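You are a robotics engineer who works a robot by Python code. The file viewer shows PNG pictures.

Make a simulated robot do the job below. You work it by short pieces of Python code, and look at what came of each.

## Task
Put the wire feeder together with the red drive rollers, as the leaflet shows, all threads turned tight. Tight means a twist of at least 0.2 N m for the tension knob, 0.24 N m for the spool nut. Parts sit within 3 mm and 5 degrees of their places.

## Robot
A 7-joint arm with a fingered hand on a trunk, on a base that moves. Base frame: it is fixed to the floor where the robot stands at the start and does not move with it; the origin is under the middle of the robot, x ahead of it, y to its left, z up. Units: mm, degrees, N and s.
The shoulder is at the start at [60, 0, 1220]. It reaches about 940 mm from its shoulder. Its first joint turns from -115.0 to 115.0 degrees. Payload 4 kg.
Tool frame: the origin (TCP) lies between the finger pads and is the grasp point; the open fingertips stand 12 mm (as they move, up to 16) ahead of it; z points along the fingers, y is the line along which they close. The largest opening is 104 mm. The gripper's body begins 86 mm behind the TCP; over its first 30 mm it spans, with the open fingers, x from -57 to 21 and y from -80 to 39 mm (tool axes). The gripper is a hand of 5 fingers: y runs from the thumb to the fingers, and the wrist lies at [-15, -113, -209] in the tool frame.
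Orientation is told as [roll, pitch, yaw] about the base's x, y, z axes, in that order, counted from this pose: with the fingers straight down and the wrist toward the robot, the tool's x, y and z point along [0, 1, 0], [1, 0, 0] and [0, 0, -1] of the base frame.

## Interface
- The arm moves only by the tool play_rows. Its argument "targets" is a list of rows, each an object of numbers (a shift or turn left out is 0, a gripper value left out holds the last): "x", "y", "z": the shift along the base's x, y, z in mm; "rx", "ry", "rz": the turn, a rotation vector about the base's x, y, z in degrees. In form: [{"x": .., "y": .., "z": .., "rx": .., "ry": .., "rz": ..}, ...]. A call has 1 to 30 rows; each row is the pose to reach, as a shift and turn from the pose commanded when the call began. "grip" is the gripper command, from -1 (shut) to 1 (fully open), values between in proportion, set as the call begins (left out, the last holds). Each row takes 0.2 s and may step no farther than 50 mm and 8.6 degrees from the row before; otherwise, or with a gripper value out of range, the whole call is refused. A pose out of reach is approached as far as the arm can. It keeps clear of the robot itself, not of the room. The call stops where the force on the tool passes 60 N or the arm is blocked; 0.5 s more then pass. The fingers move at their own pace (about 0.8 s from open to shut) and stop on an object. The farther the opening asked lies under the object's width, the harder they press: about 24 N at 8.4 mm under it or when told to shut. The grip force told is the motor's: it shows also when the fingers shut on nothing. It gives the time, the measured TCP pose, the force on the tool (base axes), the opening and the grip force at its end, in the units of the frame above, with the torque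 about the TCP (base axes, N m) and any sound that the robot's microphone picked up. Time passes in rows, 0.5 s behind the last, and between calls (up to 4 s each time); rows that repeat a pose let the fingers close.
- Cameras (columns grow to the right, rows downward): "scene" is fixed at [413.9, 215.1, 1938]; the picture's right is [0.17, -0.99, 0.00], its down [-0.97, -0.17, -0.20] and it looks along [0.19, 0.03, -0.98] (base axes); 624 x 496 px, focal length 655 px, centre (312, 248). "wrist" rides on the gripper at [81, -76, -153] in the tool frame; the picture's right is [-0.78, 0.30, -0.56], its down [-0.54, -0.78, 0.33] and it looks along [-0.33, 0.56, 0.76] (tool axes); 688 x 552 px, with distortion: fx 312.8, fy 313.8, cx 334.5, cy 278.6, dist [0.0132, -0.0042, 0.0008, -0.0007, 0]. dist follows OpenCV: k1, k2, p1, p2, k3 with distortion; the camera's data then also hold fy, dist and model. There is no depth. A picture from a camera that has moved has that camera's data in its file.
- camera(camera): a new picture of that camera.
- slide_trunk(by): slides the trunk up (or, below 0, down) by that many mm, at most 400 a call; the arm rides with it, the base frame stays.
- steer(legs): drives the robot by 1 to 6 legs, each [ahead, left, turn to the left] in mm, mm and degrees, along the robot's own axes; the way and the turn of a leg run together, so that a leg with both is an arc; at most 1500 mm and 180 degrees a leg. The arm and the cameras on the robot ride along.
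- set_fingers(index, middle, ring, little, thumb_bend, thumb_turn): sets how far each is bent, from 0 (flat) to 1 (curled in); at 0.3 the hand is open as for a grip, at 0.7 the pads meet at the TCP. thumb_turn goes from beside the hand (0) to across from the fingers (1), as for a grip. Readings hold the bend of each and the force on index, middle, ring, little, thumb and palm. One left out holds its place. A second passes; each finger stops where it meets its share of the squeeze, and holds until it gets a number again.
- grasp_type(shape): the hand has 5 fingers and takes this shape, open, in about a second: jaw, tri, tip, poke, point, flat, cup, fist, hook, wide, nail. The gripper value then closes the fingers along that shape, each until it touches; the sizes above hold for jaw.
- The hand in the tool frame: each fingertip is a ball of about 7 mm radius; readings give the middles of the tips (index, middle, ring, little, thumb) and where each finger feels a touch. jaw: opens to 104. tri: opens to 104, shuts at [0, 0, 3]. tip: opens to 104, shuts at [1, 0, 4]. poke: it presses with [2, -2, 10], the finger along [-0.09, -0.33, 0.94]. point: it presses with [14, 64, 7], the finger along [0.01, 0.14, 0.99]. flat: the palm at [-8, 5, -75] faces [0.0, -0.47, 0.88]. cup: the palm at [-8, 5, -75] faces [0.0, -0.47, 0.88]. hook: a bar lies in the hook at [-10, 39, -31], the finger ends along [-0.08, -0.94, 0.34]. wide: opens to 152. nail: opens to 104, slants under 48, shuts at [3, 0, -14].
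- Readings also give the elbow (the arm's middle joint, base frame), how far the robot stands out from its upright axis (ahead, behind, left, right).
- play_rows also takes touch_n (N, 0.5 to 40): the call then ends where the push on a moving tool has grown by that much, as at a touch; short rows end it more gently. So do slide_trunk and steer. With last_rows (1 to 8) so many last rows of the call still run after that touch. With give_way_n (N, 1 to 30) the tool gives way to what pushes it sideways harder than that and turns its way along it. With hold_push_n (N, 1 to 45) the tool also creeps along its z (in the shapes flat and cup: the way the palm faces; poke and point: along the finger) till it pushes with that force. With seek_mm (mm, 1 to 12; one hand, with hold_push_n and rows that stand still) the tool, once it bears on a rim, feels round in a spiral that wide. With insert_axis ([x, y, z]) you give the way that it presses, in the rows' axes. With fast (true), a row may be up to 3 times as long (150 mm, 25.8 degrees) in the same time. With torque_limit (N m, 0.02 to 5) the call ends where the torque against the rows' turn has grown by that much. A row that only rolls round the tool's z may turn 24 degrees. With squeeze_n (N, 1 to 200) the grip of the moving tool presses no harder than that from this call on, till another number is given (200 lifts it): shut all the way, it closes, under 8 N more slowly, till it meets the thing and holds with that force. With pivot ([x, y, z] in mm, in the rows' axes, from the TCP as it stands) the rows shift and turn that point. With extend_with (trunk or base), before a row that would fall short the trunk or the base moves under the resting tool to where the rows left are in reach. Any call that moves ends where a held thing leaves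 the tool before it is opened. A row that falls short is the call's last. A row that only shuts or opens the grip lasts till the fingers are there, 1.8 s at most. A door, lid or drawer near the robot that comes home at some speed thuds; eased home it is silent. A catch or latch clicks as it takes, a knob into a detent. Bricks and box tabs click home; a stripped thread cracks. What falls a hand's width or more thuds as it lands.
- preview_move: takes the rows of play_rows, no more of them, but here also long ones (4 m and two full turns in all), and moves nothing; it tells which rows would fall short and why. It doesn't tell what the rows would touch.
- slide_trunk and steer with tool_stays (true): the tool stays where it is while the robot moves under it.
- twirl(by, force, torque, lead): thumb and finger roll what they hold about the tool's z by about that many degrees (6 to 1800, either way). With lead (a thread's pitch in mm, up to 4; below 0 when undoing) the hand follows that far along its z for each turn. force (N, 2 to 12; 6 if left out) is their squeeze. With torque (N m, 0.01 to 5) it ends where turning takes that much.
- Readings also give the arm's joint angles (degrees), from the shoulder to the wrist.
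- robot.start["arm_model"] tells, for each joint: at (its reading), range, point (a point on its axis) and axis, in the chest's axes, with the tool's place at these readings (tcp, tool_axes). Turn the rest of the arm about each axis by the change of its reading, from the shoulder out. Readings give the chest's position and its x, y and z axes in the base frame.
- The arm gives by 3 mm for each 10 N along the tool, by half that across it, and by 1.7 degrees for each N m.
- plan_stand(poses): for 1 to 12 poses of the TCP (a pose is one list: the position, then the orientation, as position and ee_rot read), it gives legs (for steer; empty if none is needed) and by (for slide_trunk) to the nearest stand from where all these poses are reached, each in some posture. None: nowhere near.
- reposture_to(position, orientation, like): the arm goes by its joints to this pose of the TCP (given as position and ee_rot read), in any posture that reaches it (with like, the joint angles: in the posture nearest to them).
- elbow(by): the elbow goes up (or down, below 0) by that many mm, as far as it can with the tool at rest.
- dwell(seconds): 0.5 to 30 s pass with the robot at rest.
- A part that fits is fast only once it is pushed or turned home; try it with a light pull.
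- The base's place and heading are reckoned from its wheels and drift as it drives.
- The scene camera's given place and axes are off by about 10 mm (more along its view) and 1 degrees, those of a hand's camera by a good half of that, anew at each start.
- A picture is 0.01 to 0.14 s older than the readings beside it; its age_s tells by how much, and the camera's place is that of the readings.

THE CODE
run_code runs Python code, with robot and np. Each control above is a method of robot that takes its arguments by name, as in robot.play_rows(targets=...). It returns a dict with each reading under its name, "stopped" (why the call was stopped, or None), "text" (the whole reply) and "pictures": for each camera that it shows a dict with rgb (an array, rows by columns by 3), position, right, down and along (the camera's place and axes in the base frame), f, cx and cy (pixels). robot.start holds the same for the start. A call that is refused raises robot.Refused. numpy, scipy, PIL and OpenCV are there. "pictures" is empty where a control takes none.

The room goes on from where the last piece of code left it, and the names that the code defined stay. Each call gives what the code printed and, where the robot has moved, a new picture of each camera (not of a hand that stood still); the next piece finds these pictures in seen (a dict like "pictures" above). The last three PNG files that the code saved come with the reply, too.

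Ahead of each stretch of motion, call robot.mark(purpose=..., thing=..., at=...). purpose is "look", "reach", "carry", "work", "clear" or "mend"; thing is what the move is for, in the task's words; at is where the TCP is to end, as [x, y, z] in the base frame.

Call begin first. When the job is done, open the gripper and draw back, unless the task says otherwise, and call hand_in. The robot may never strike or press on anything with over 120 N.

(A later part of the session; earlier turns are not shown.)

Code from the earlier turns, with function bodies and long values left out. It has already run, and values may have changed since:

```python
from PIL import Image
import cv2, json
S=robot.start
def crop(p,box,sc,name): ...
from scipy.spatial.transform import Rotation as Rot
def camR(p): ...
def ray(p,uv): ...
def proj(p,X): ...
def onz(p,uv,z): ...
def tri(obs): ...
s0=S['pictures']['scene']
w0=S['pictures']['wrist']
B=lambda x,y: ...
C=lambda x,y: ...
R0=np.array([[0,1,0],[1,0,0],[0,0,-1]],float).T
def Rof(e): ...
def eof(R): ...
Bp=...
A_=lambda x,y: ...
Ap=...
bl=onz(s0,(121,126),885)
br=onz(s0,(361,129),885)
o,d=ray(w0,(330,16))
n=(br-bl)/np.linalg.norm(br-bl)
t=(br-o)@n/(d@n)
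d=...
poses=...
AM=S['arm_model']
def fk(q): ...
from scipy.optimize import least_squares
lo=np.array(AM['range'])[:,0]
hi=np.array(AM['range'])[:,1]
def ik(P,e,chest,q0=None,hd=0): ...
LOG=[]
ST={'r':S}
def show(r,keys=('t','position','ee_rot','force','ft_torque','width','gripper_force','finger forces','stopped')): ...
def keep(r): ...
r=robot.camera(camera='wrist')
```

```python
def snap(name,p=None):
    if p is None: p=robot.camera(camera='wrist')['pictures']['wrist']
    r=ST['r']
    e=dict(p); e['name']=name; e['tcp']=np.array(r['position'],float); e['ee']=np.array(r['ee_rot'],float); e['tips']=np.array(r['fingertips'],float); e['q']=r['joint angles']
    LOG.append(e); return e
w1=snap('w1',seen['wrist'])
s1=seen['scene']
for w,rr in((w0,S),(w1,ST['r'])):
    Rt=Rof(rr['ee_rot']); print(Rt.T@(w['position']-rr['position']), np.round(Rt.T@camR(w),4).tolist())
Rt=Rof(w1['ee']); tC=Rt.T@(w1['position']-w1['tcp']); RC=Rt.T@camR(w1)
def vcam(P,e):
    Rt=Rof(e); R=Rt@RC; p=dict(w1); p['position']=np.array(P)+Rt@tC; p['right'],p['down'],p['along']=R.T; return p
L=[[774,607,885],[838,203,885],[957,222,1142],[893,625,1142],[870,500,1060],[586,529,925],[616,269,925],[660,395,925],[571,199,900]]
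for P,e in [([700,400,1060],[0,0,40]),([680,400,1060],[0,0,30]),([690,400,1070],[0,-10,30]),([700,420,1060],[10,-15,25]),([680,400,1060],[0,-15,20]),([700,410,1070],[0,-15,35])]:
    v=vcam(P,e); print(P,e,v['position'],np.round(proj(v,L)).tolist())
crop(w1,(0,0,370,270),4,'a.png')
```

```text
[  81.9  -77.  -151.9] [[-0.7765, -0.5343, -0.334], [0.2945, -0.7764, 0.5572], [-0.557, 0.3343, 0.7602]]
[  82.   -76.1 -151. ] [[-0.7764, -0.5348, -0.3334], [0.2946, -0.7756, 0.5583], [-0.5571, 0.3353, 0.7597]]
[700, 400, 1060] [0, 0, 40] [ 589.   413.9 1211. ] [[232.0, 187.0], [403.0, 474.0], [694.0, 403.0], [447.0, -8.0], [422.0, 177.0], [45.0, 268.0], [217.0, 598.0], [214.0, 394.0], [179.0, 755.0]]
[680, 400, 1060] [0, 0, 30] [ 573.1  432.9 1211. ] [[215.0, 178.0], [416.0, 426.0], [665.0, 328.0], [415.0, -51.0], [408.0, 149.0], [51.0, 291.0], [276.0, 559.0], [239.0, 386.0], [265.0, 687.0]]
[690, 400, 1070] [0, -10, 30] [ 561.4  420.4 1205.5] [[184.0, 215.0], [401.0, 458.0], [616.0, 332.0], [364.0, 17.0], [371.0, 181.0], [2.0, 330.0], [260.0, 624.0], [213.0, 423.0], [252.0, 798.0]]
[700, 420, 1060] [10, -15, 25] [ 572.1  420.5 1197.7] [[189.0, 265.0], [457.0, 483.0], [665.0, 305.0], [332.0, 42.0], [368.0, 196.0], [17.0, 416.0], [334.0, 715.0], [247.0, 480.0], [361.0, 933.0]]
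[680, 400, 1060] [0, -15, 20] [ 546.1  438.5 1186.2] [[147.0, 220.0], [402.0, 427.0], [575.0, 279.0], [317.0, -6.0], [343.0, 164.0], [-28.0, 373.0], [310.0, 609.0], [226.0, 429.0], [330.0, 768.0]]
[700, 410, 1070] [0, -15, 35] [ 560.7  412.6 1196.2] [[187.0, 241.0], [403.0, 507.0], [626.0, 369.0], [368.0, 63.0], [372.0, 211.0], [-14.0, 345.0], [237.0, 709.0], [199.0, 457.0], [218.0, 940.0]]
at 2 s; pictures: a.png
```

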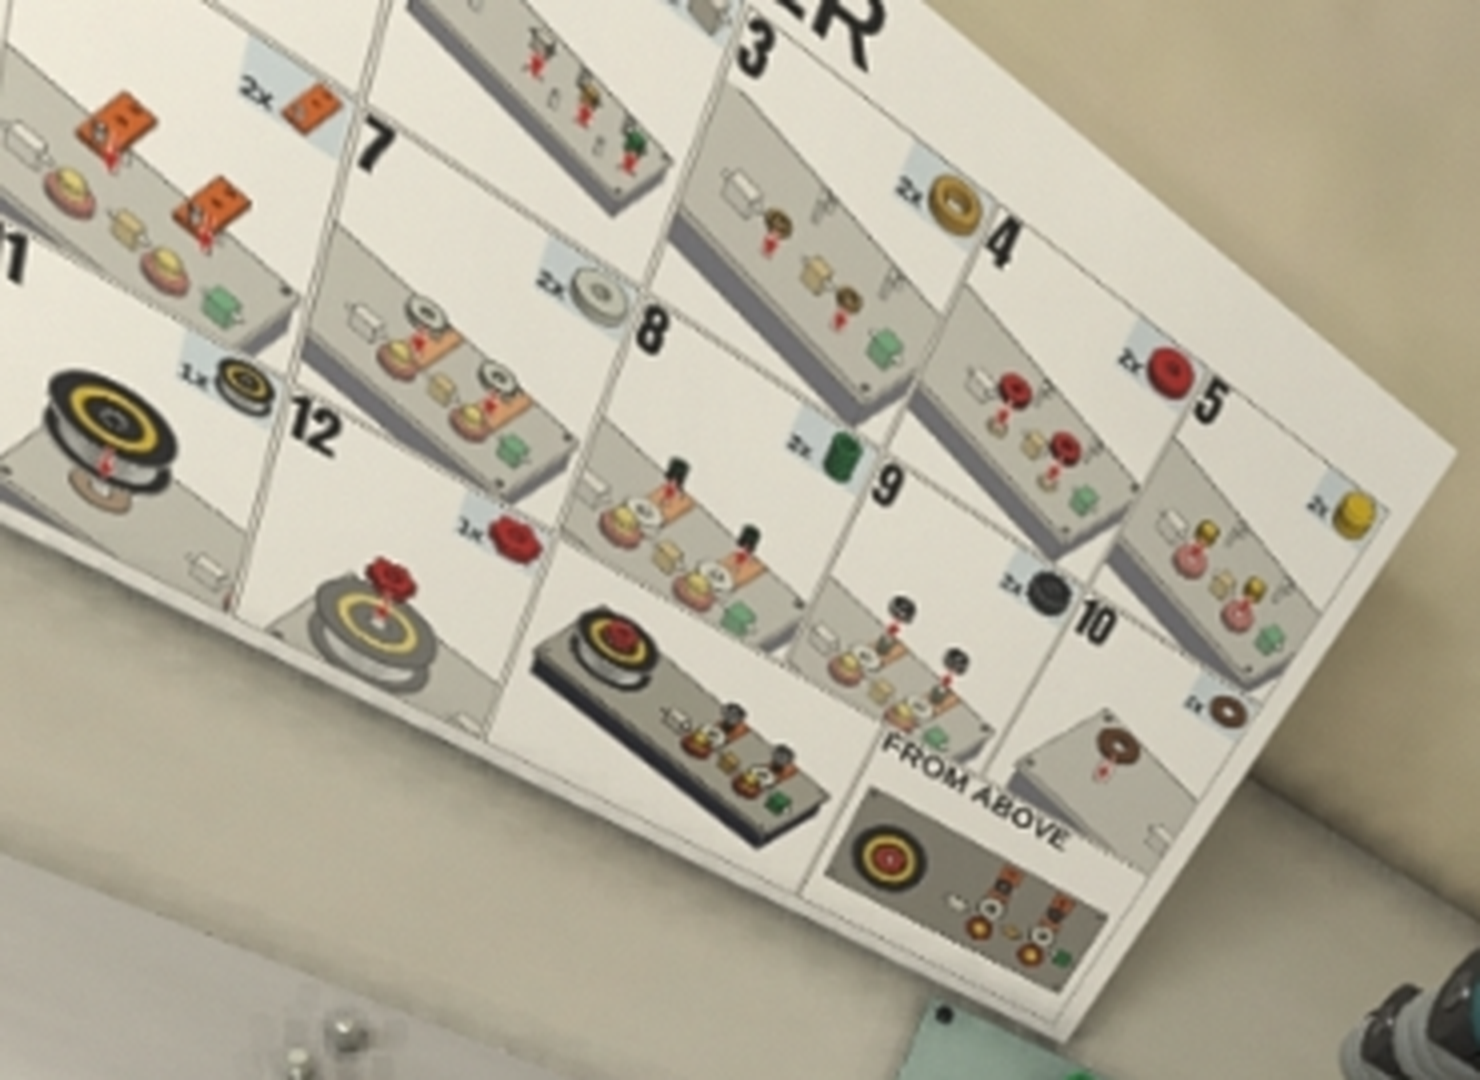

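```python
print(tri([(w0,(330,16)),(w1,(364,113))]), tri([(w0,C(981,695)),(w1,C(1065,1041))]))
from scipy.spatial.transform import Slerp
CMD={'P':np.array(ST['r']['position'],float),'R':Rof(ST['r']['ee_rot'])}
def meas(): return np.array(ST['r']['position'],float),Rof(ST['r']['ee_rot'])
def mkrows(poses):
    rows=[]
    for P,R in poses:
        d=np.array(P)-CMD['P']; rv=Rot.from_matrix(R@CMD['R'].T).as_rotvec(degrees=True)
        rows.append({k:round(float(v),3) for k,v in zip(('x','y','z','rx','ry','rz'),np.r_[d,rv])})
    return rows
def play(poses,**kw):
    r=keep(robot.play_rows(targets=mkrows(poses),**kw))
    if r['stopped'] or any(k in kw for k in('hold_push_n','give_way_n')):
        CMD['P'],CMD['R']=meas()
    else: CMD['P'],CMD['R']=np.array(poses[-1][0],float),poses[-1][1]
    return r
def path(wps,e=None,v=42,w=7.5,rad=35,rot=(0.,1.),amax=16,vend=None):
    """flowing path through way points (corners rounded); the turn is spread over the share rot of the way"""
    Ps=[CMD['P']]+[np.array(p,float) for p in wps]
    pts=[Ps[0]]
    for i in range(1,len(Ps)-1):
        a,b,c=Ps[i-1],Ps[i],Ps[i+1]; la,lc=np.linalg.norm(a-b),np.linalg.norm(c-b)
        ra=min(rad,la*(0.5 if i>1 else 0.7)); rc=min(rad,lc*(0.5 if i<len(Ps)-2 else 0.7))
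        p0=b+(a-b)/la*ra; p2=b+(c-b)/lc*rc
        pts+=[(1-t)**2*p0+2*t*(1-t)*b+t*t*p2 for t in np.linspace(0,1,12)]
    pts.append(Ps[-1]); pts=np.array(pts)
    s=np.r_[0,np.cumsum(np.linalg.norm(np.diff(pts,axis=0),axis=1)+1e-9)]; Lg=s[-1]
    R1=CMD['R'] if e is None else (Rof(e) if np.ndim(e)==1 else e)
    rv=Rot.from_matrix(R1@CMD['R'].T).as_rotvec(); ang=np.degrees(np.linalg.norm(rv))
    u=np.linspace(0,1,600); P=np.array([np.interp(u*Lg,s,pts[:,k]) for k in range(3)]).T
    g=np.clip((u-rot[0])/(rot[1]-rot[0]),0,1); g=0.5*g+0.5*g*g*(3-2*g)
    dl=np.maximum(np.diff(u)*Lg/v,np.diff(g)*ang/w)+1e-9   # rows at full speed
    tau=np.r_[0,np.cumsum(dl)]; T=tau[-1]; a=amax/v
    sp=np.minimum(1,np.sqrt(2*a*np.maximum(np.minimum(tau,(T-tau)*0.6),1e-4)))
    tt=np.r_[0,np.cumsum(dl/(0.5*(sp[1:]+sp[:-1])))]
    n=max(1,int(np.ceil(tt[-1]))); uu=np.interp(np.arange(1,n+1)/n*tt[-1],tt,u)
    return [(np.array([np.interp(x,u,P[:,k]) for k in range(3)]),Rot.from_rotvec(rv*np.interp(x,u,g)).as_matrix()@CMD['R']) for x in uu]
def go(wps,e=None,v=42,w=7.5,rad=35,rot=(0.,1.),amax=16,**kw):
    ps=path(wps,e,v,w,rad,rot,amax)
    assert len(ps)<=30,len(ps)
    return play(ps,**kw)
tgt=[725,425,1065]; e=[0,-10,30]
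ps=path([tgt],e); print(len(ps),robot.preview_move(targets=mkrows(ps))['text'])
robot.mark(purpose='look',thing='leaflet',at=tgt)
r=play(ps); print(r['text']); print(r['pictures'].keys())
w2=snap('w2'); Rt=Rof(w2['ee']); print(Rt.T@(w2['position']-w2['tcp']), CMD['R'].T@(w2['position']-CMD['P']))
crop(w2,(150,0,560,330),3.5,'a.png')
```

```text
(array([1004. ,  226.6, 1122.3]), [array([ 0., -0.]), array([-0.,  0.])]) (array([859.6, 206.8, 860.4]), [array([ 0.2, -0. ]), array([-0.2,  0.1])])
11 every row is in reach
fingertips at the last pose, as now bent (base frame): [[771.0, 459.0, 1073.0], [780.0, 444.0, 1072.0], [788.0, 429.0, 1076.0], [791.0, 414.0, 1094.0], [674.0, 396.0, 1053.0]]
t: 5.4
position: [724.3, 424.0, 1065.0]
ee_rot: [0.0, -10.1, 30.0]
force: [-0.4, 0.5, -0.2]
ft_torque: [0.0, 0.03, -0.01]
width: 104.0
gripper_force: 0.0
shape: jaw
bend: [0.3, 0.3, 0.3, 0.3, 0.3, 0.97]
finger forces: [0.0, 0.0, 0.1, 0.0, 0.1, 0.0]
fingertips: [[6.0, 58.3, 3.6], [-11.0, 58.5, 3.5], [-28.8, 58.4, 0.0], [-43.2, 56.9, -18.8], [-0.6, -59.3, 2.3]]
joint angles: [-29.7, 36.3, -1.5, 99.4, -31.1, -3.3, 30.8]
elbow: [383.3, 222.6, 1503.9]
joints allow a turn about the tool's z of: [180.0, -190.0]
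trunk travel left (down, up): [-800.0, 190.0]
robot x, y, heading: [146.4, 120.0, 0.2]
stands out: [657.0, 276.0, 349.0, 276.0]
chest position: [146.6, 120.6, 1219.5]
chest axes: [[1.0, 0.0007, -0.0014], [-0.0007, 1.0, -0.0014], [0.0014, 0.0014, 1.0]]
dict_keys([])
[  82.1  -76.7 -152. ] [  81.6  -78.  -152.1]
at 5 s; pictures: scene, wrist, a.png
```

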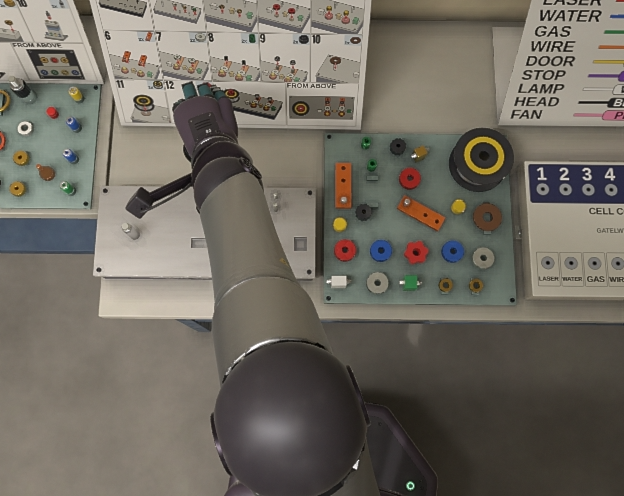

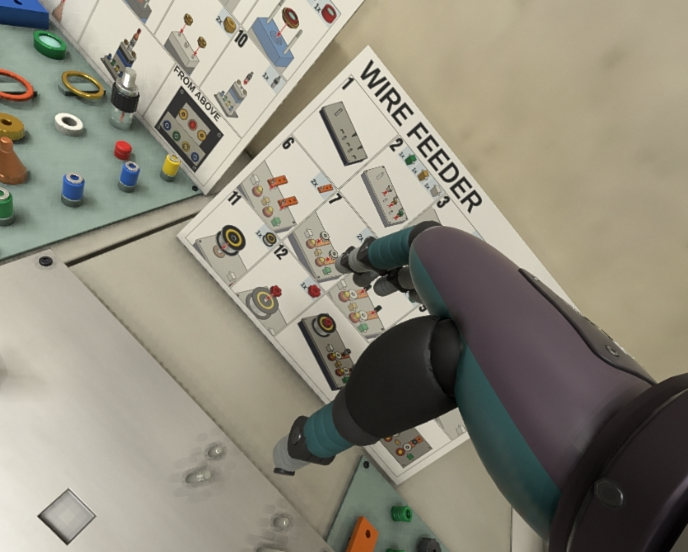

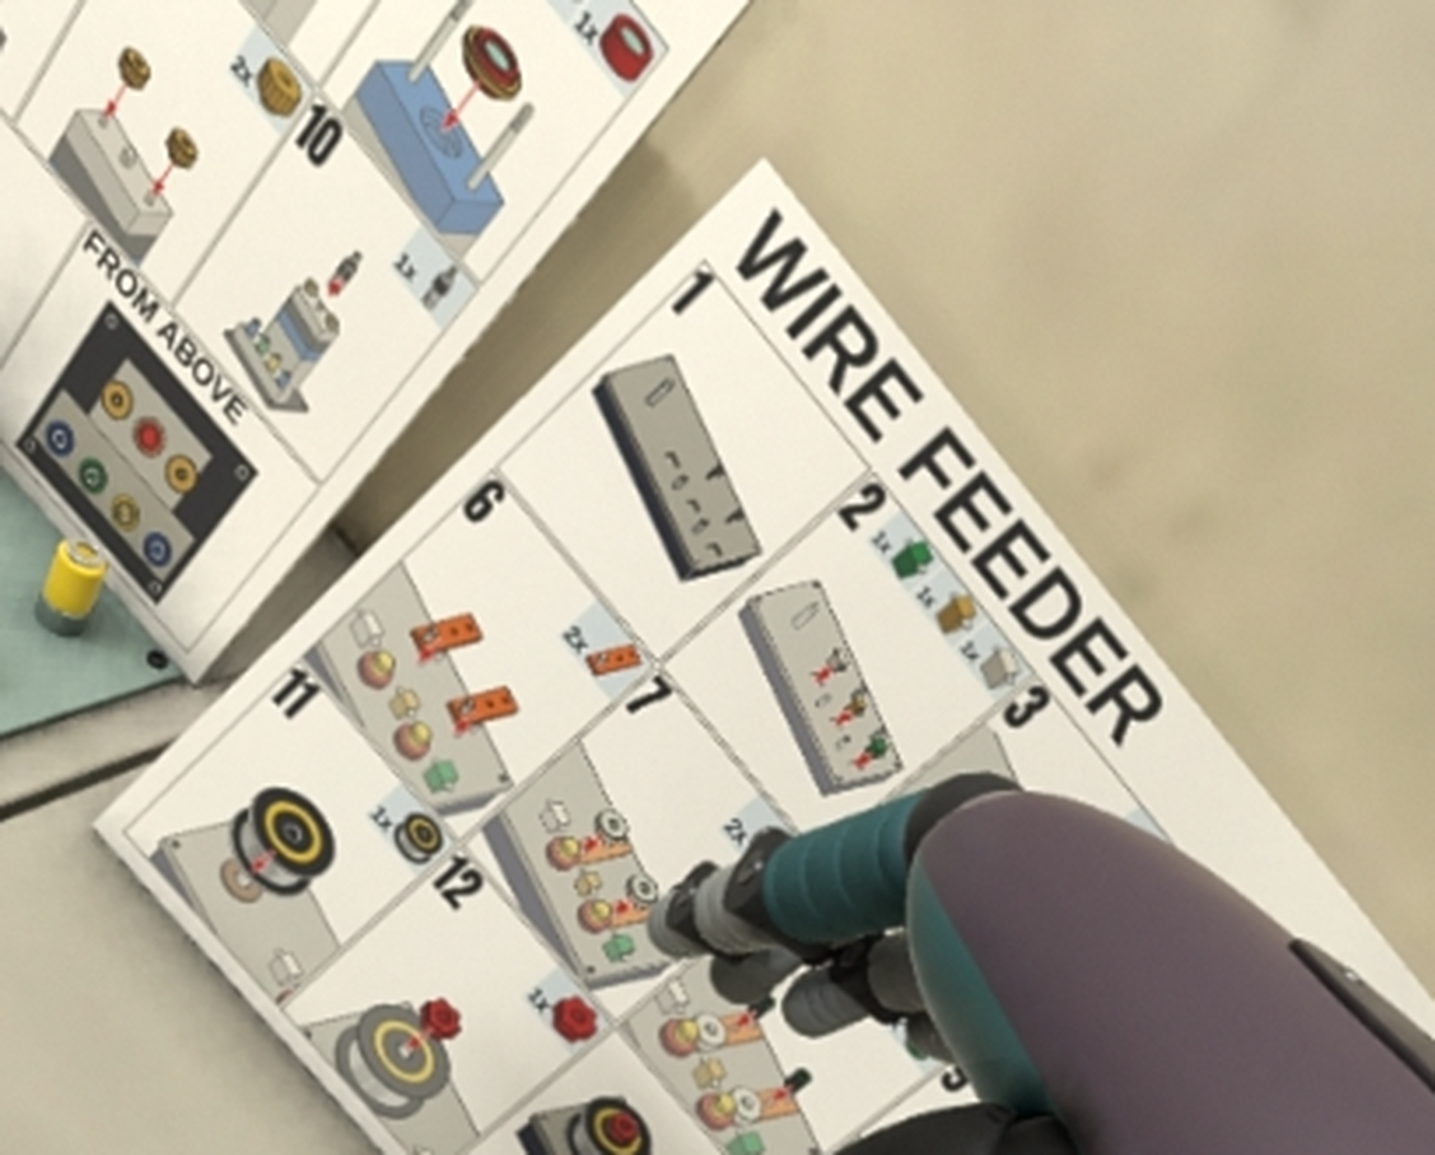

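```python
def blob(p,uv,r=6,dark=True):
    """sub-pixel middle of a dark spot"""
    g=p['rgb'].astype(float).mean(2); u,v=uv
    for _ in range(4):
        x0,y0=int(round(u)),int(round(v))
        ys,xs=np.mgrid[y0-r:y0+r+1,x0-r:x0+r+1]
        ok=(xs>=0)&(ys>=0)&(xs<g.shape[1])&(ys<g.shape[0])&((xs-u)**2+(ys-v)**2<=r*r)
        a=g[ys[ok],xs[ok]]; a=a if dark else -a
        bg=np.percentile(a,70); mn=a.min(); wgt=np.clip((bg-a)/(bg-mn)-0.3,0,0.5)
        u,v=(wgt*xs[ok]).sum()/wgt.sum(),(wgt*ys[ok]).sum()/wgt.sum()
    return (u,v)
w0=dict(w0); w0.update(name='w0',tcp=np.array(S['position'],float),ee=np.array(S['ee_rot'],float))
s0=dict(s0); s0['name']='s0'
PIC={'s0':s0,'w0':w0,'w1':w1,'w2':w2}
OBS=[]
def ob(pic,name,uv,sig=0.3,r=None):
    if r: uv=blob(PIC[pic],uv,r)
    OBS[:]=[o for o in OBS if not(o[0]==pic and o[1]==name)]
    OBS.append((pic,name,np.array(uv,float),sig)); return uv
for n,uv in dict(tFL=B(85,100),tNL=B(81,1070),tNR=B(1184,1080),pNR=A_(1345,581),pFR=A_(1349,106),pFL=A_(121,94),pNL=A_(83,569),a1h1=B(170,288),a1h2=B(169,361),a2h1=B(732,608),a2h2=B(663,570)).items(): print(n,np.array(ob('s0',n,uv,r=4)))
for n,uv in dict(tFL=C(863,652),tNL=C(580,1176),tNR=C(1277,1432),pNR=C(541,1007),pFR=C(707,734),a1h1=C(874,755),a1h2=C(856,790),a2h1=C(1126,1079),a2h2=C(1095,1042)).items(): ob('w0',n,uv,r=4)
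crop(w1,(0,235,370,480),4,'b.png')
crop(w2,(0,380,460,552),3.2,'c.png')
crop(w2,(350,130,450,235),10,'a.png')
```

```text
tFL [328.7 136.3]
tNL [328.1 297.7]
tNR [511.9 299.6]
pNR [308.7 271.5]
pFR [309.5 192.3]
pFL [104.8 190.3]
pNL [ 98.4 269.4]
a1h1 [342.8 167.6]
a1h2 [342.7 180. ]
a2h1 [436.5 221.1]
a2h2 [425.  214.6]
at 5 s; pictures: b.png, c.png, a.png
```

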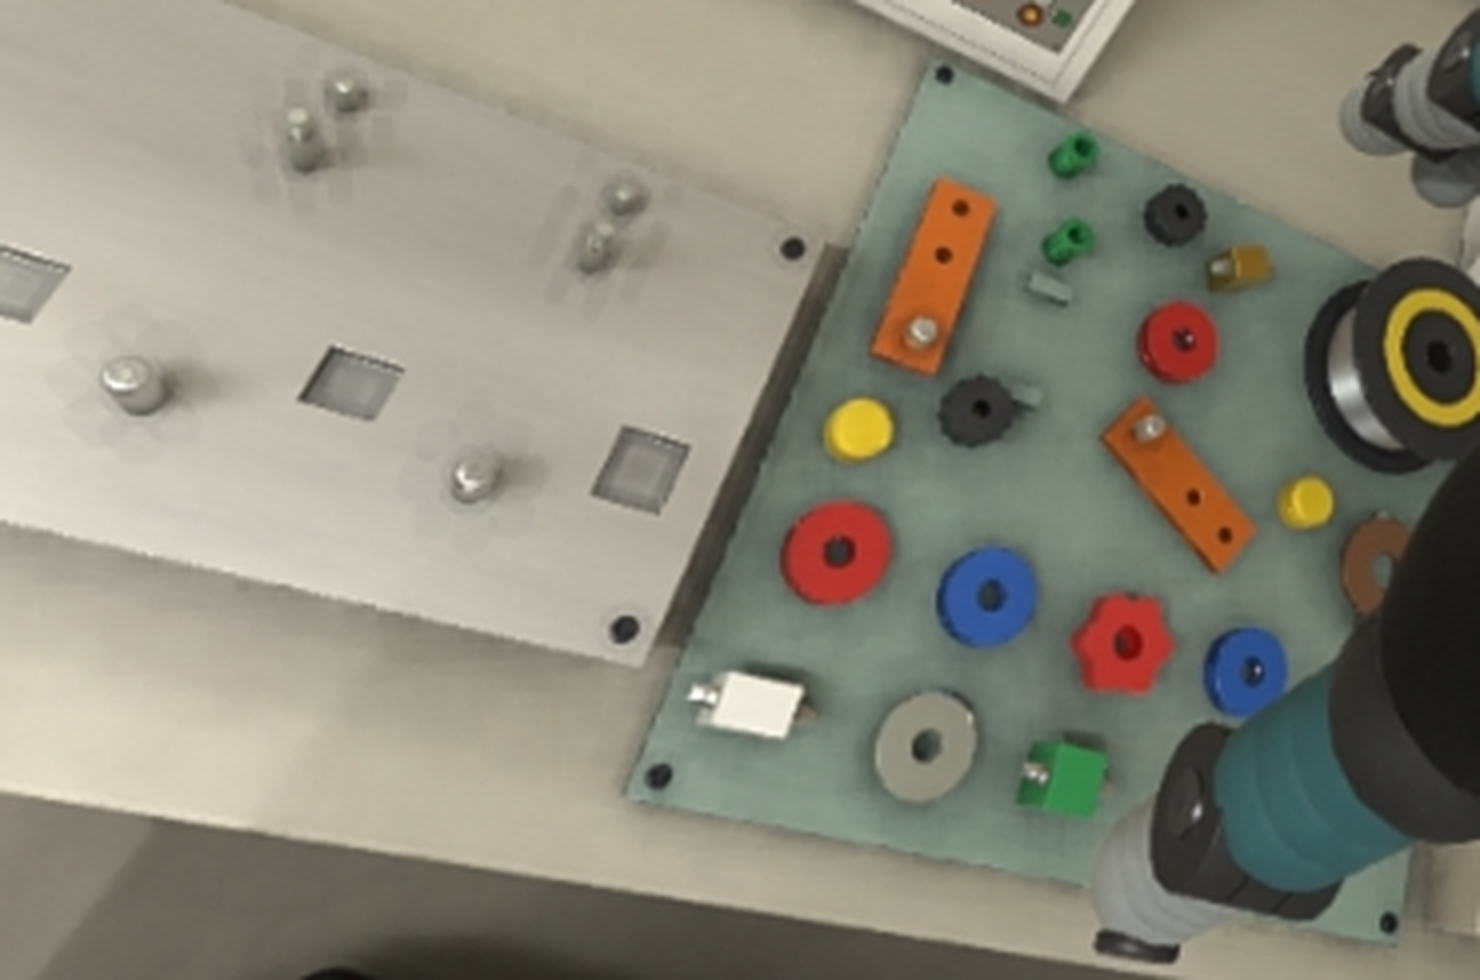

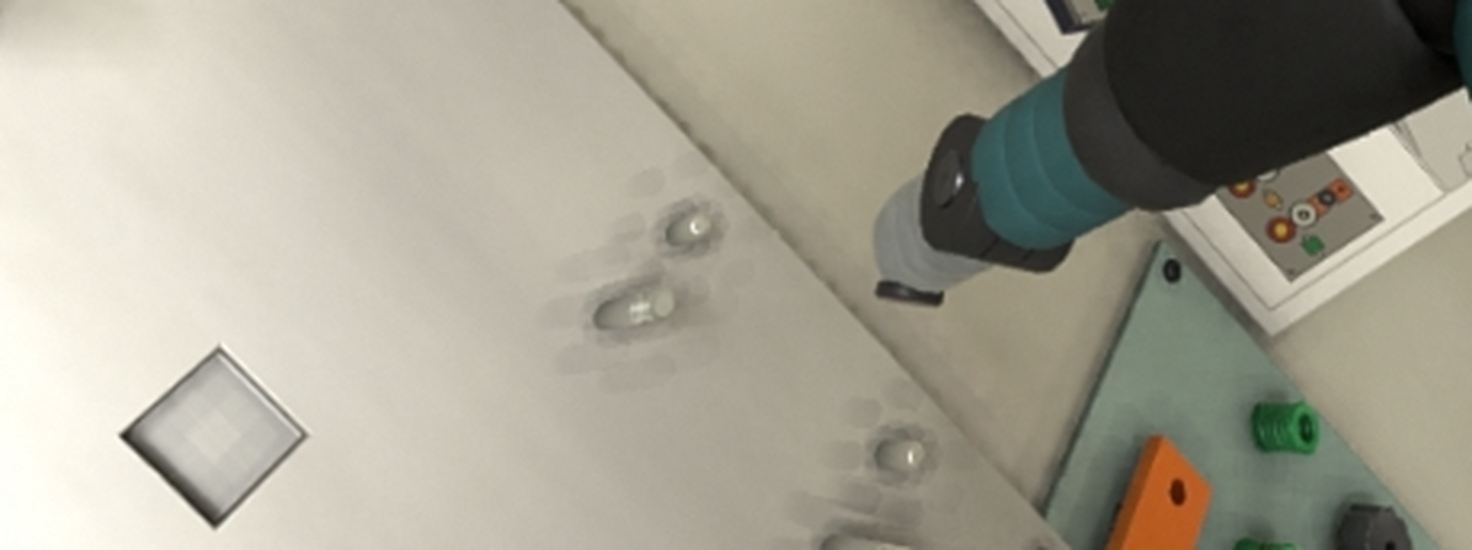

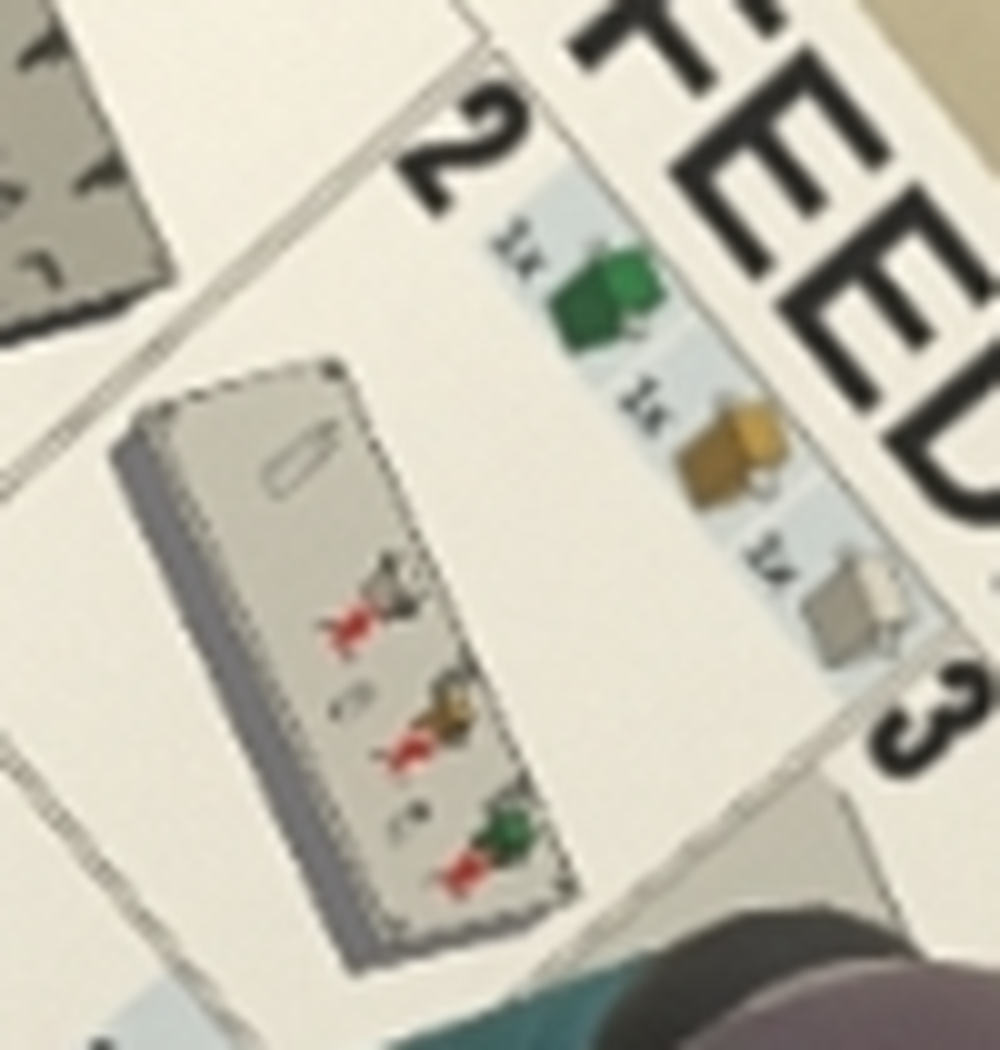

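```python
D=lambda x,y:(x/4-.5,235+y/4-.5)
E=lambda x,y:(x/3.2-.5,380+y/3.2-.5)
for n,uv in dict(tFL=D(944,75),tNL=D(658,776),tNR=D(1388,922),pNR=D(624,628),pFR=D(792,248),a1h1=D(960,208),a1h2=D(942,255),a2h1=D(1225,535),a2h2=D(1193,497)).items(): ob('w1',n,uv,r=5 if n[0]!='a' else 4)
for n,uv in dict(tFL=E(1172,270),a1h1=E(1178,492),pFL=(45,262)).items(): ob('w2',n,uv,r=6 if n!='pFL' else 10)
# pocket corners (FL,FR,NR,NL)
for n,uv in dict(wFL=A_(636,378),wFR=A_(733,379),wNR=A_(731,438),wNL=A_(636,437),bFL=A_(955,380),bFR=A_(1028,381),bNR=A_(1026,443),bNL=A_(954,442),gFL=A_(1255,372),gFR=A_(1333,373),gNR=A_(1331,456),gNL=A_(1254,455)).items(): ob('s0',n,uv,0.5)
for n,uv in dict(wFR=D(70,265),wNR=D(29,324),bFL=D(333,344),bFR=D(405,367),bNR=D(370,421),bNL=D(298,400),gFL=D(622,424),gFR=D(692,443),gNR=D(659,515),gNL=D(590,495)).items(): ob('w1',n,uv,0.6)
for n,uv in dict(bFL=C(276,727),bFR=C(340,759),bNR=C(309,795),bNL=C(244,764),gFL=C(545,846),gFR=C(606,876),gNR=C(577,923),gNL=C(514,892)).items(): ob('w0',n,uv,0.6)
for n,uv in dict(wFL=E(219,345),wFR=E(308,435),wNR=E(215,528),wNL=E(121,435)).items(): ob('w2',n,uv,0.7)
ob('s0','leafBR',(361.3,129),0.8);ob('w0','leafBR',C(981,695),0.8);ob('w1','leafBR',D(1063,102),0.8);ob('w2','leafBR',E(1275,335),0.8)
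ob('s0','leafBL',(121,126),0.8);ob('w2','leafBL',(150+94/3.5-.5,825/3.5-.5),0.8)
PLANES={'plate':lambda n:n in('pNR','pFR','pFL','pNL'),'tray':lambda n:n in('tFL','tNL','tNR'),'pock':lambda n:len(n)==3 and n[0] in'wbg' and n[1] in 'FN'}
CAL={'dw':np.zeros(6),'ds':np.zeros(6),'pose':{}}
def corr(p,dw=None,dp=None):
    """picture with the fitted camera place"""
    q=dict(p); R=camR(p); P=np.array(p['position'],float)
    d=(CAL['dw'] if 'dist' in p else CAL['ds']) if dw is None else dw
    P=P+R@d[:3]; R=R@Rot.from_rotvec(np.radians(d[3:])).as_matrix()
    if dp is None: dp=CAL['pose'].get(p.get('name'))
    if dp is not None:
        Rd=Rot.from_rotvec(np.radians(dp[3:])).as_matrix(); c=p.get('tcp',P)
        P=c+Rd@(P-c)+dp[:3]; R=Rd@R
    q['position']=P; q['right'],q['down'],q['along']=R.T; return q
PT={}
def BA(sp=0.4,sr=0.08,verbose=True):
    names=sorted({o[1] for o in OBS if sum(a[1]==o[1] for a in OBS)>=2 or any(f(o[1]) for f in PLANES.values())})
    obs=[o for o in OBS if o[1] in names]
    pics=sorted({o[0] for o in obs if 'dist' in PIC[o[0]]})
    X0=[]
    for n in names:
        oo=[(corr(PIC[o[0]]),o[2]) for o in obs if o[1]==n]
        X0.append(PT[n] if n in PT else (tri(oo)[0] if len(oo)>1 else onz(*oo[0],910)))
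    x0=np.r_[CAL['dw'],CAL['ds'],np.ravel([CAL['pose'].get(k,np.zeros(6)) for k in pics]),np.ravel(X0)]
    grp={}
    for o in obs: grp.setdefault(o[0],[]).append(o)
    G={k:([names.index(o[1]) for o in v],np.array([o[2] for o in v]),np.array([o[3] for o in v])[:,None]) for k,v in grp.items()}
    pl=[[i for i,n in enumerate(names) if f(n)] for f in PLANES.values()]
    def f(x,det=False):
        dw,ds=x[:6],x[6:12]; dp=x[12:12+6*len(pics)].reshape(-1,6); X=x[12+6*len(pics):].reshape(-1,3)
        res=[dw/np.array([4,4,4,.5,.5,.5]),ds/np.array([8,8,15,.8,.8,.8])]; D_={}
        for k,d in zip(pics,dp): res.append(d/(np.array([6,6,sp,sr,sr,.5]) if k=='w0' else np.array([sp]*3+[sr]*3)))
        for k,(ix,uv,sg) in G.items():
            c=corr(PIC[k],dw,dp[pics.index(k)]) if k in pics else corr(PIC[k],ds,np.zeros(6))
            e=proj(c,X[ix])-uv; D_[k]=e; res.append((e/sg).ravel())
        for ix in pl:
            if len(ix)>1: res.append((X[ix,2]-X[ix,2].mean())/0.15)
        return D_ if det else np.concatenate(res)
    r=least_squares(f,x0,loss='soft_l1',f_scale=2.0); x=r.x
    CAL['dw'],CAL['ds']=x[:6],x[6:12]
    for k,d in zip(pics,x[12:12+6*len(pics)].reshape(-1,6)): CAL['pose'][k]=d
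    X=x[12+6*len(pics):].reshape(-1,3); sd=np.sqrt(np.diag(np.linalg.pinv(r.jac.T@r.jac)))
    for n,v in zip(names,X): PT[n]=v
    if verbose:
        print('dw',np.round(x[:6],2).tolist(),'sd',np.round(sd[:6],2).tolist()); print('ds',np.round(x[6:12],2).tolist())
        for k,e in f(x,True).items():
            bad=[(names[i],np.round(v,1).tolist()) for i,v in zip(G[k][0],e) if np.linalg.norm(v)>1.0]
            print(k,'rms %.2f'%np.sqrt((e**2).mean()),np.round(CAL['pose'].get(k,0),2).tolist(),bad)
    return dict(zip(names,sd[12+6*len(pics):].reshape(-1,3)))
sd=BA()
for n in PT: print(n,PT[n],sd[n])
```

```text
dw [2.29, -2.09, 3.9, -0.12, 0.3, -0.15] sd [3.5, 2.66, 3.3, 0.28, 0.26, 0.27]
ds [-0.24, 1.08, 1.88, 0.7, 0.22, 0.23]
s0 rms 0.23 0 [('leafBR', [-1.1, -0.4])]
w0 rms 0.20 [3.26, 0.29, 0.05, 0.0, -0.01, 0.12] []
w1 rms 0.20 [-0.03, -0.07, -0.11, -0.02, 0.02, -0.01] []
w2 rms 0.14 [0.02, 0.07, 0.05, 0.02, 0.0, 0.0] []
a1h1 [778.8 220.2 882.7] [3.4 4.  5.2]
a1h2 [757.1 216.9 883. ] [3.4 3.9 5.5]
a2h1 [714.6  51.6 875.6] [3.8 4.4 5.6]
a2h2 [722.6  71.8 875.2] [3.7 4.3 5.6]
bFL [626.7 358.  910. ] [2.5 3.  5.1]
bFR [629.2 339.6 910. ] [2.6 3.  5.1]
bNL [609.9 355.4 910. ] [2.5 3.  5.1]
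bNR [612.4 337.4 910. ] [2.5 3.  5.1]
gFL [641.3 280.3 910. ] [2.7 3.2 5.1]
gFR [644.7 259.7 910. ] [2.8 3.3 5.1]
gNL [619.2 276.6 910. ] [2.7 3.2 5.1]
gNR [622.1 256.3 910. ] [2.7 3.2 5.1]
leafBL [793.3 608.5 874.2] [5.1 5.1 9. ]
leafBR [859.3 201.5 867.6] [4.  4.5 5.6]
pFL [666.8 596.3 910.9] [2.7 3.1 5.2]
pFR [718.3 267.1 910.9] [3.  3.6 5.2]
pNL [537.5 576.5 910.9] [2.1 2.8 5.2]
pNR [589.  246.7 910.9] [2.6 3.1 5.2]
tFL [836.4 253.3 867.9] [3.7 4.2 5.3]
tNL [558.4 209.3 867.9] [2.8 3.2 5.3]
tNR [605.1 -88.5 867.9] [4.2 4.6 5.3]
wFL [613.  442.8 910. ] [2.3 2.8 5.1]
wFR [616.8 418.  910. ] [2.4 2.9 5.1]
wNL [596.7 439.7 910. ] [2.2 2.8 5.1]
wNR [600.4 415.2 910. ] [2.3 2.8 5.1]
at 5 s; pictures: none, as the robot has not moved
```

```python
def gv(w): return float(np.clip(w/104*2-1,-1,1))
YAW=8.9
print(np.degrees(np.arctan2(*(PT['pFR']-PT['pFL'])[[0,1]]*[1,-1])), np.degrees(np.arctan2(*(PT['tNR']-PT['tNL'])[[0,1]]*[1,-1])))
robot.mark(purpose='reach',thing='white inlet guide',at=[588,197,890])
r=keep(robot.grasp_type(shape='tip')); print(r['fingertips'],r['width'])
r=go([[645,305,1000]],[0,0,YAW],grip=gv(38)); show(r); print(r['fingertips'])
w3=snap('w3'); PIC['w3']=w3
crop(w3,(0,150,400,552),3.5,'a.png')
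```

```text
8.891601048574318 8.912083682116586
[[0.3, 58.1, 3.4], [-9.0, -2.0, -45.9], [-24.9, -6.9, -52.0], [-35.7, -9.3, -56.8], [-0.6, -59.3, 2.3]] 103.5
{'t': 8.4, 'position': [644.1, 304.2, 999.1], 'ee_rot': [0.3, 0.1, 8.9], 'force': [-0.2, 0.1, -0.1], 'ft_torque': [0.01, 0.01, 0.03], 'width': 36.4, 'gripper_force': 0.2, 'finger forces': [0.1, 0.1, 0.1, 0.0, 0.1, 0.0], 'stopped': None}
[[-0.2, 26.5, 3.8], [-9.2, -3.7, -47.2], [-25.3, -6.9, -54.8], [-35.7, -7.8, -62.0], [-0.2, -27.0, 3.2]]
at 8 s; pictures: scene, wrist, a.png
```

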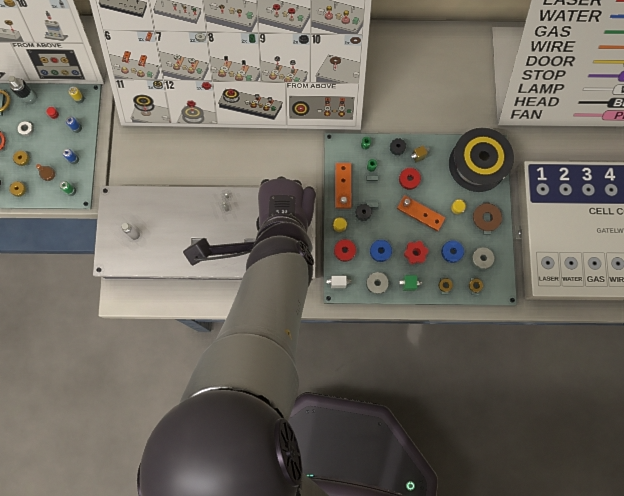

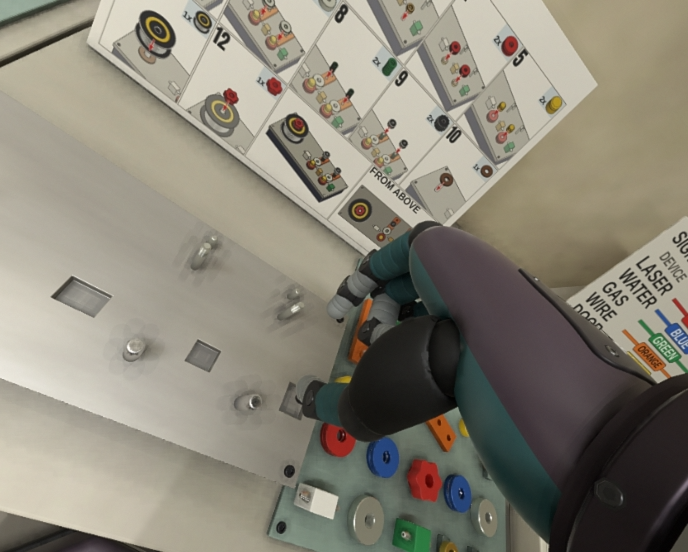

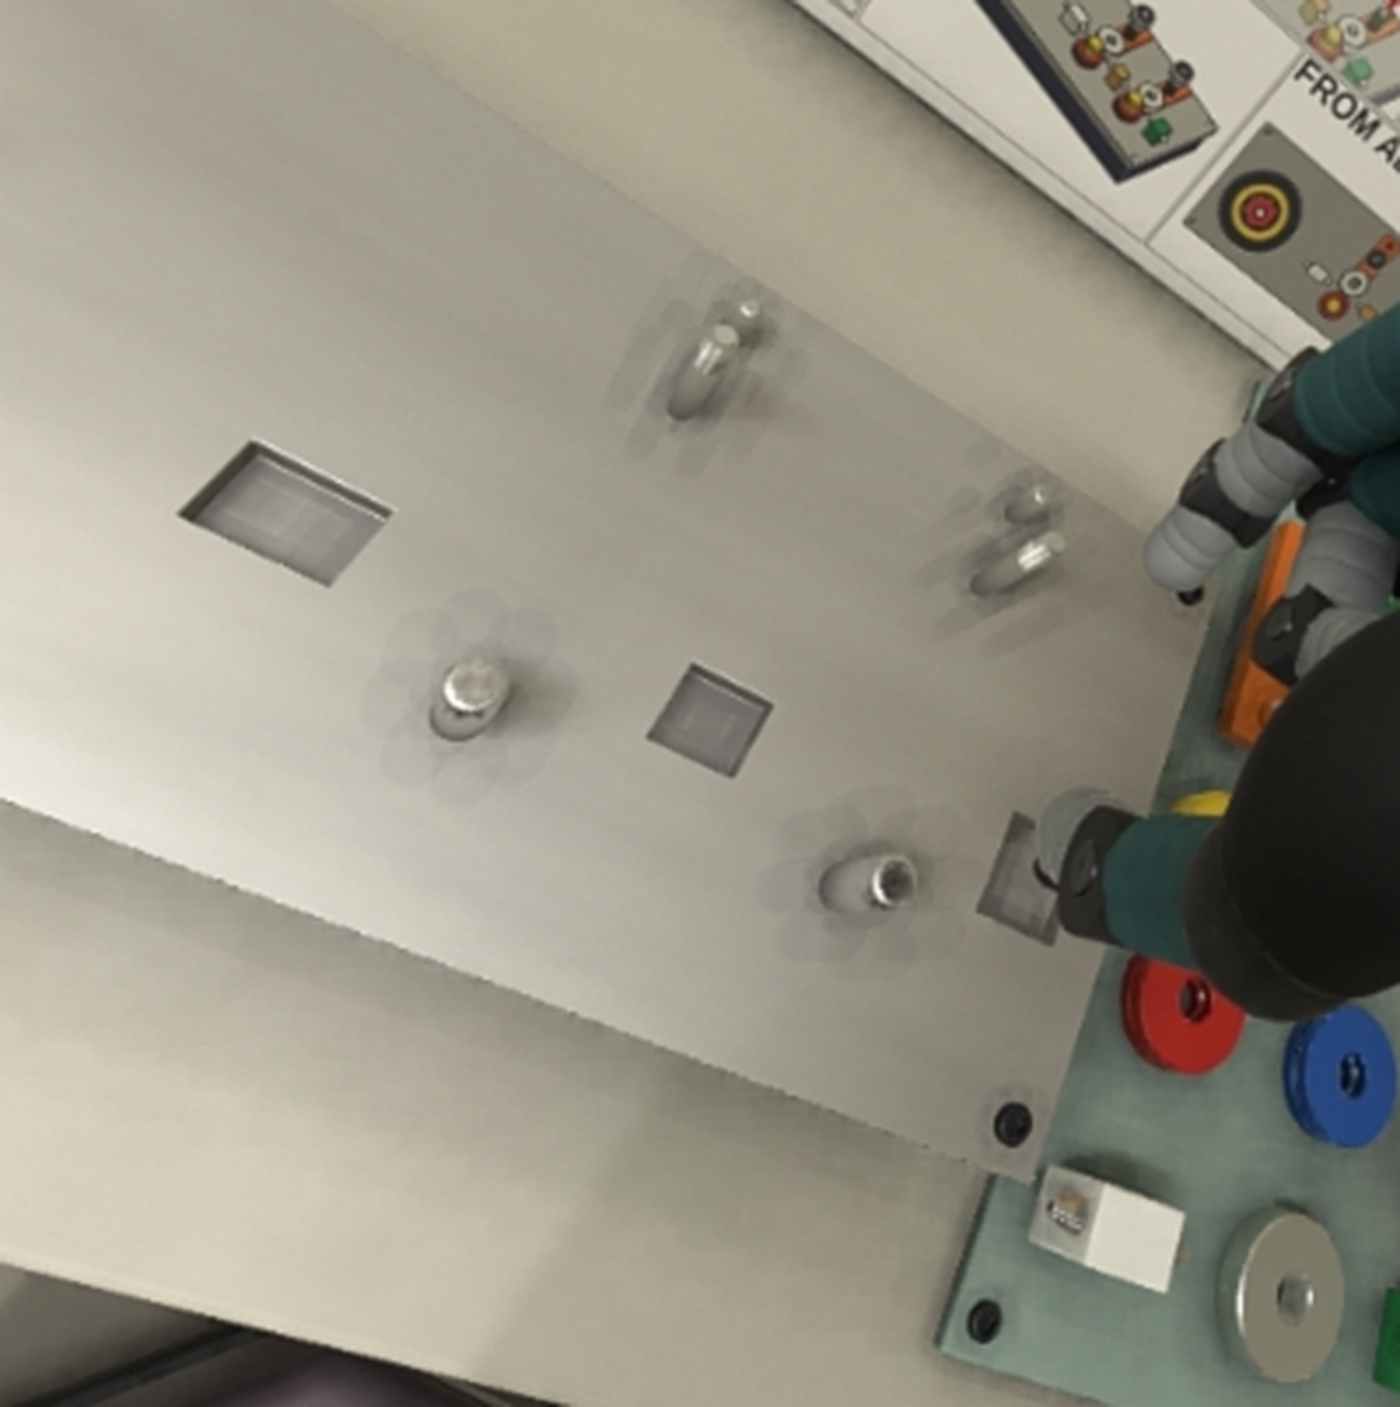

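```python
F=lambda x,y:(x/3.5-.5,150+y/3.5-.5)
for n,uv in dict(pNR=F(1012,1124),tNL=F(984,1321)).items(): ob('w3',n,uv,r=10)
for n,uv in dict(wFL=F(253,439),wFR=F(396,511),wNR=F(329,587),wNL=F(178,513),bFL=F(693,661),bFR=F(774,705),bNR=F(733,778),bNL=F(646,736),gFL=F(1016,810),gNL=F(976,909),gNR=F(1052,946)).items(): ob('w3',n,uv,0.5)
for n,uv in dict(WFL=F(1106,1183),WFR=F(1187,1213),WNR=F(1168,1291),WNL=F(1084,1263)).items(): ob('w3',n,uv,0.5)
for n,uv in dict(WFL=B(100,935),WFR=B(189,935),WNR=B(188,995),WNL=B(99,995)).items(): ob('s0',n,uv,0.6)
for n,uv in dict(WFL=D(730,672),WFR=D(806,686),WNR=D(785,739),WNL=D(710,724)).items(): ob('w1',n,uv,0.6)
ob('w3','leafTR',(597,84.5),0.8);ob('w1','leafTR',(363.7,112.6),0.8);ob('w0','leafTR',(330,16),0.8)
# leaflet texture matches
sift=cv2.SIFT_create(contrastThreshold=0.02)
def leafplane():
    a,b,c=PT['leafBL'],PT['leafBR'],PT.get('leafTR',np.array([1004,226,1122.])); ex=(b-a)/np.linalg.norm(b-a); ey=c-b; ey-=ex*(ey@ex); H=np.linalg.norm(ey); return a,ex,ey/H,np.linalg.norm(b-a),H
PLANES['Wtop']=lambda n:len(n)==3 and n[0]=='W'
sd=BA()
for n in ['pNR','tNL','wFL','wFR','wNR','wNL','WFL','WFR','WNR','WNL','leafTR']: print(n,PT[n],sd[n])
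def view(p,box,sc,name,pts=(),lines=(),gamma=None):
    a=p['rgb']
    if gamma: a=(255*(a/255.)**gamma).astype(np.uint8)
    x0,y0,x1,y1=[int(v) for v in box]
    im=np.array(Image.fromarray(a).crop((x0,y0,x1,y1)).resize((int((x1-x0)*sc),int((y1-y0)*sc)),Image.BICUBIC))
    c=corr(p); T=lambda X:(proj(c,X)+.5-[x0,y0])*sc
    for X in pts:
        u=T(X)[0]; cv2.drawMarker(im,(int(round(u[0])),int(round(u[1]))),(255,0,255),cv2.MARKER_CROSS,14,1)
    for Ln in lines:
        cv2.polylines(im,[np.round(T(Ln)*16).astype(np.int32)],False,(0,255,255),1,cv2.LINE_AA,4)
    if name: Image.fromarray(im).save(name)
    return im
def circ(c,r,n=48,R=np.eye(3)): t=np.linspace(0,2*np.pi,n+1); return np.array(c)+np.c_[r*np.cos(t),r*np.sin(t),0*t]@R.T
def ball(p,c,r=7):
    d=c-corr(p)['position']; d/=np.linalg.norm(d); a=np.cross(d,[0,0,1]); a/=np.linalg.norm(a); return circ(c,r,R=np.array([a,np.cross(d,a),d]).T)
def tipsW(p): return p['tcp']+p['tips']@Rof(p['ee']).T
a=view(w3,(270,270,370,430),7,None,lines=[ball(w3,t) for t in tipsW(w3)[[0,4]]])
b=view(w2,(260,230,380,490),1120/260,None,lines=[ball(w2,t) for t in tipsW(w2)[[0,4]]])
Image.fromarray(np.hstack([a,b[:1120]])).save('a.png')
```

```text
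dw [2.42, -2.87, 2.91, -0.14, 0.27, -0.2] sd [3.4, 2.02, 2.73, 0.25, 0.18, 0.22]
ds [-0.56, 0.28, 1.42, 0.65, 0.21, 0.17]
s0 rms 0.22 0 [('leafBR', [-1.1, -0.4])]
w0 rms 0.24 [3.36, 0.03, 0.09, 0.0, -0.01, 0.14] []
w1 rms 0.25 [-0.12, -0.15, -0.15, -0.04, 0.03, 0.01] []
w2 rms 0.20 [-0.03, 0.03, 0.03, 0.02, 0.01, 0.01] []
w3 rms 0.15 [0.13, 0.12, 0.03, 0.01, -0.01, -0.02] []
pNR [588.4 247.1 912.7] [2.5 2.5 4.1]
tNL [557.9 209.7 869.3] [2.7 2.5 4.2]
wFL [612.4 442.8 911.3] [2.  2.4 4.1]
wFR [616.2 418.1 911.3] [2.  2.5 4.1]
wNR [599.7 415.5 911.2] [2.  2.4 4.1]
wNL [596.1 440.2 911.3] [1.9 2.4 4.1]
WFL [590.8 211.  896.9] [2.7 2.6 4.2]
WFR [595.  187.2 896.9] [2.8 2.7 4.2]
WNR [579.7 185.  896.9] [2.8 2.6 4.2]
WNL [575.6 208.5 896.9] [2.7 2.6 4.2]
leafTR [1007.2  224.4 1123.2] [3.9 4.2 4.3]
at 8 s; pictures: a.png
```

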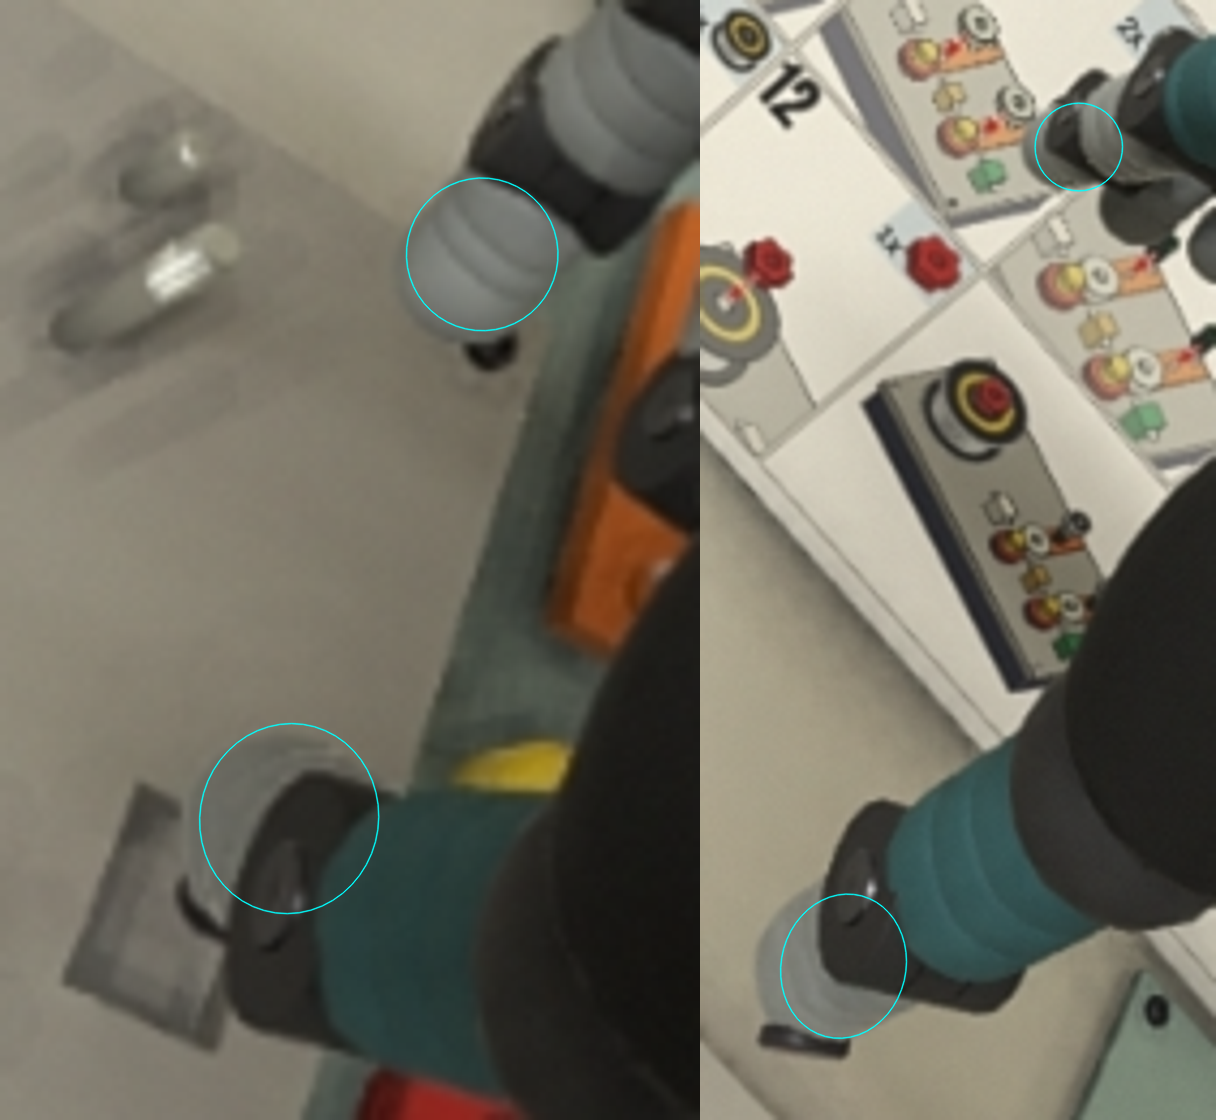

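```python
def grid(p,box,sc,step=5,**kw):
    im=view(p,box,sc,None,**kw); x0,y0,x1,y1=[int(v) for v in box]
    for x in range(x0,x1):
        if x%step==0: X=int((x-x0+.5)*sc); cv2.line(im,(X,0),(X,7),(255,255,0),1); (x%(2*step)==0) and cv2.putText(im,str(x),(X-13,20),0,0.42,(255,255,0),1)
    for y in range(y0,y1):
        if y%step==0: Y=int((y-y0+.5)*sc); cv2.line(im,(0,Y),(7,Y),(255,255,0),1); (y%(2*step)==0) and cv2.putText(im,str(y),(9,Y+4),0,0.42,(255,255,0),1)
    return im
ims=[view(w3,(315,285,365,335),14,None),view(w3,(285,365,335,415),14,None),view(w0,(260,430,310,480),14,None),view(w1,(325,235,375,285),14,None)]
Image.fromarray(np.vstack([np.hstack(ims[:2]),np.hstack(ims[2:])])).save('a.png')
```

```text
at 8 s; pictures: a.png
```

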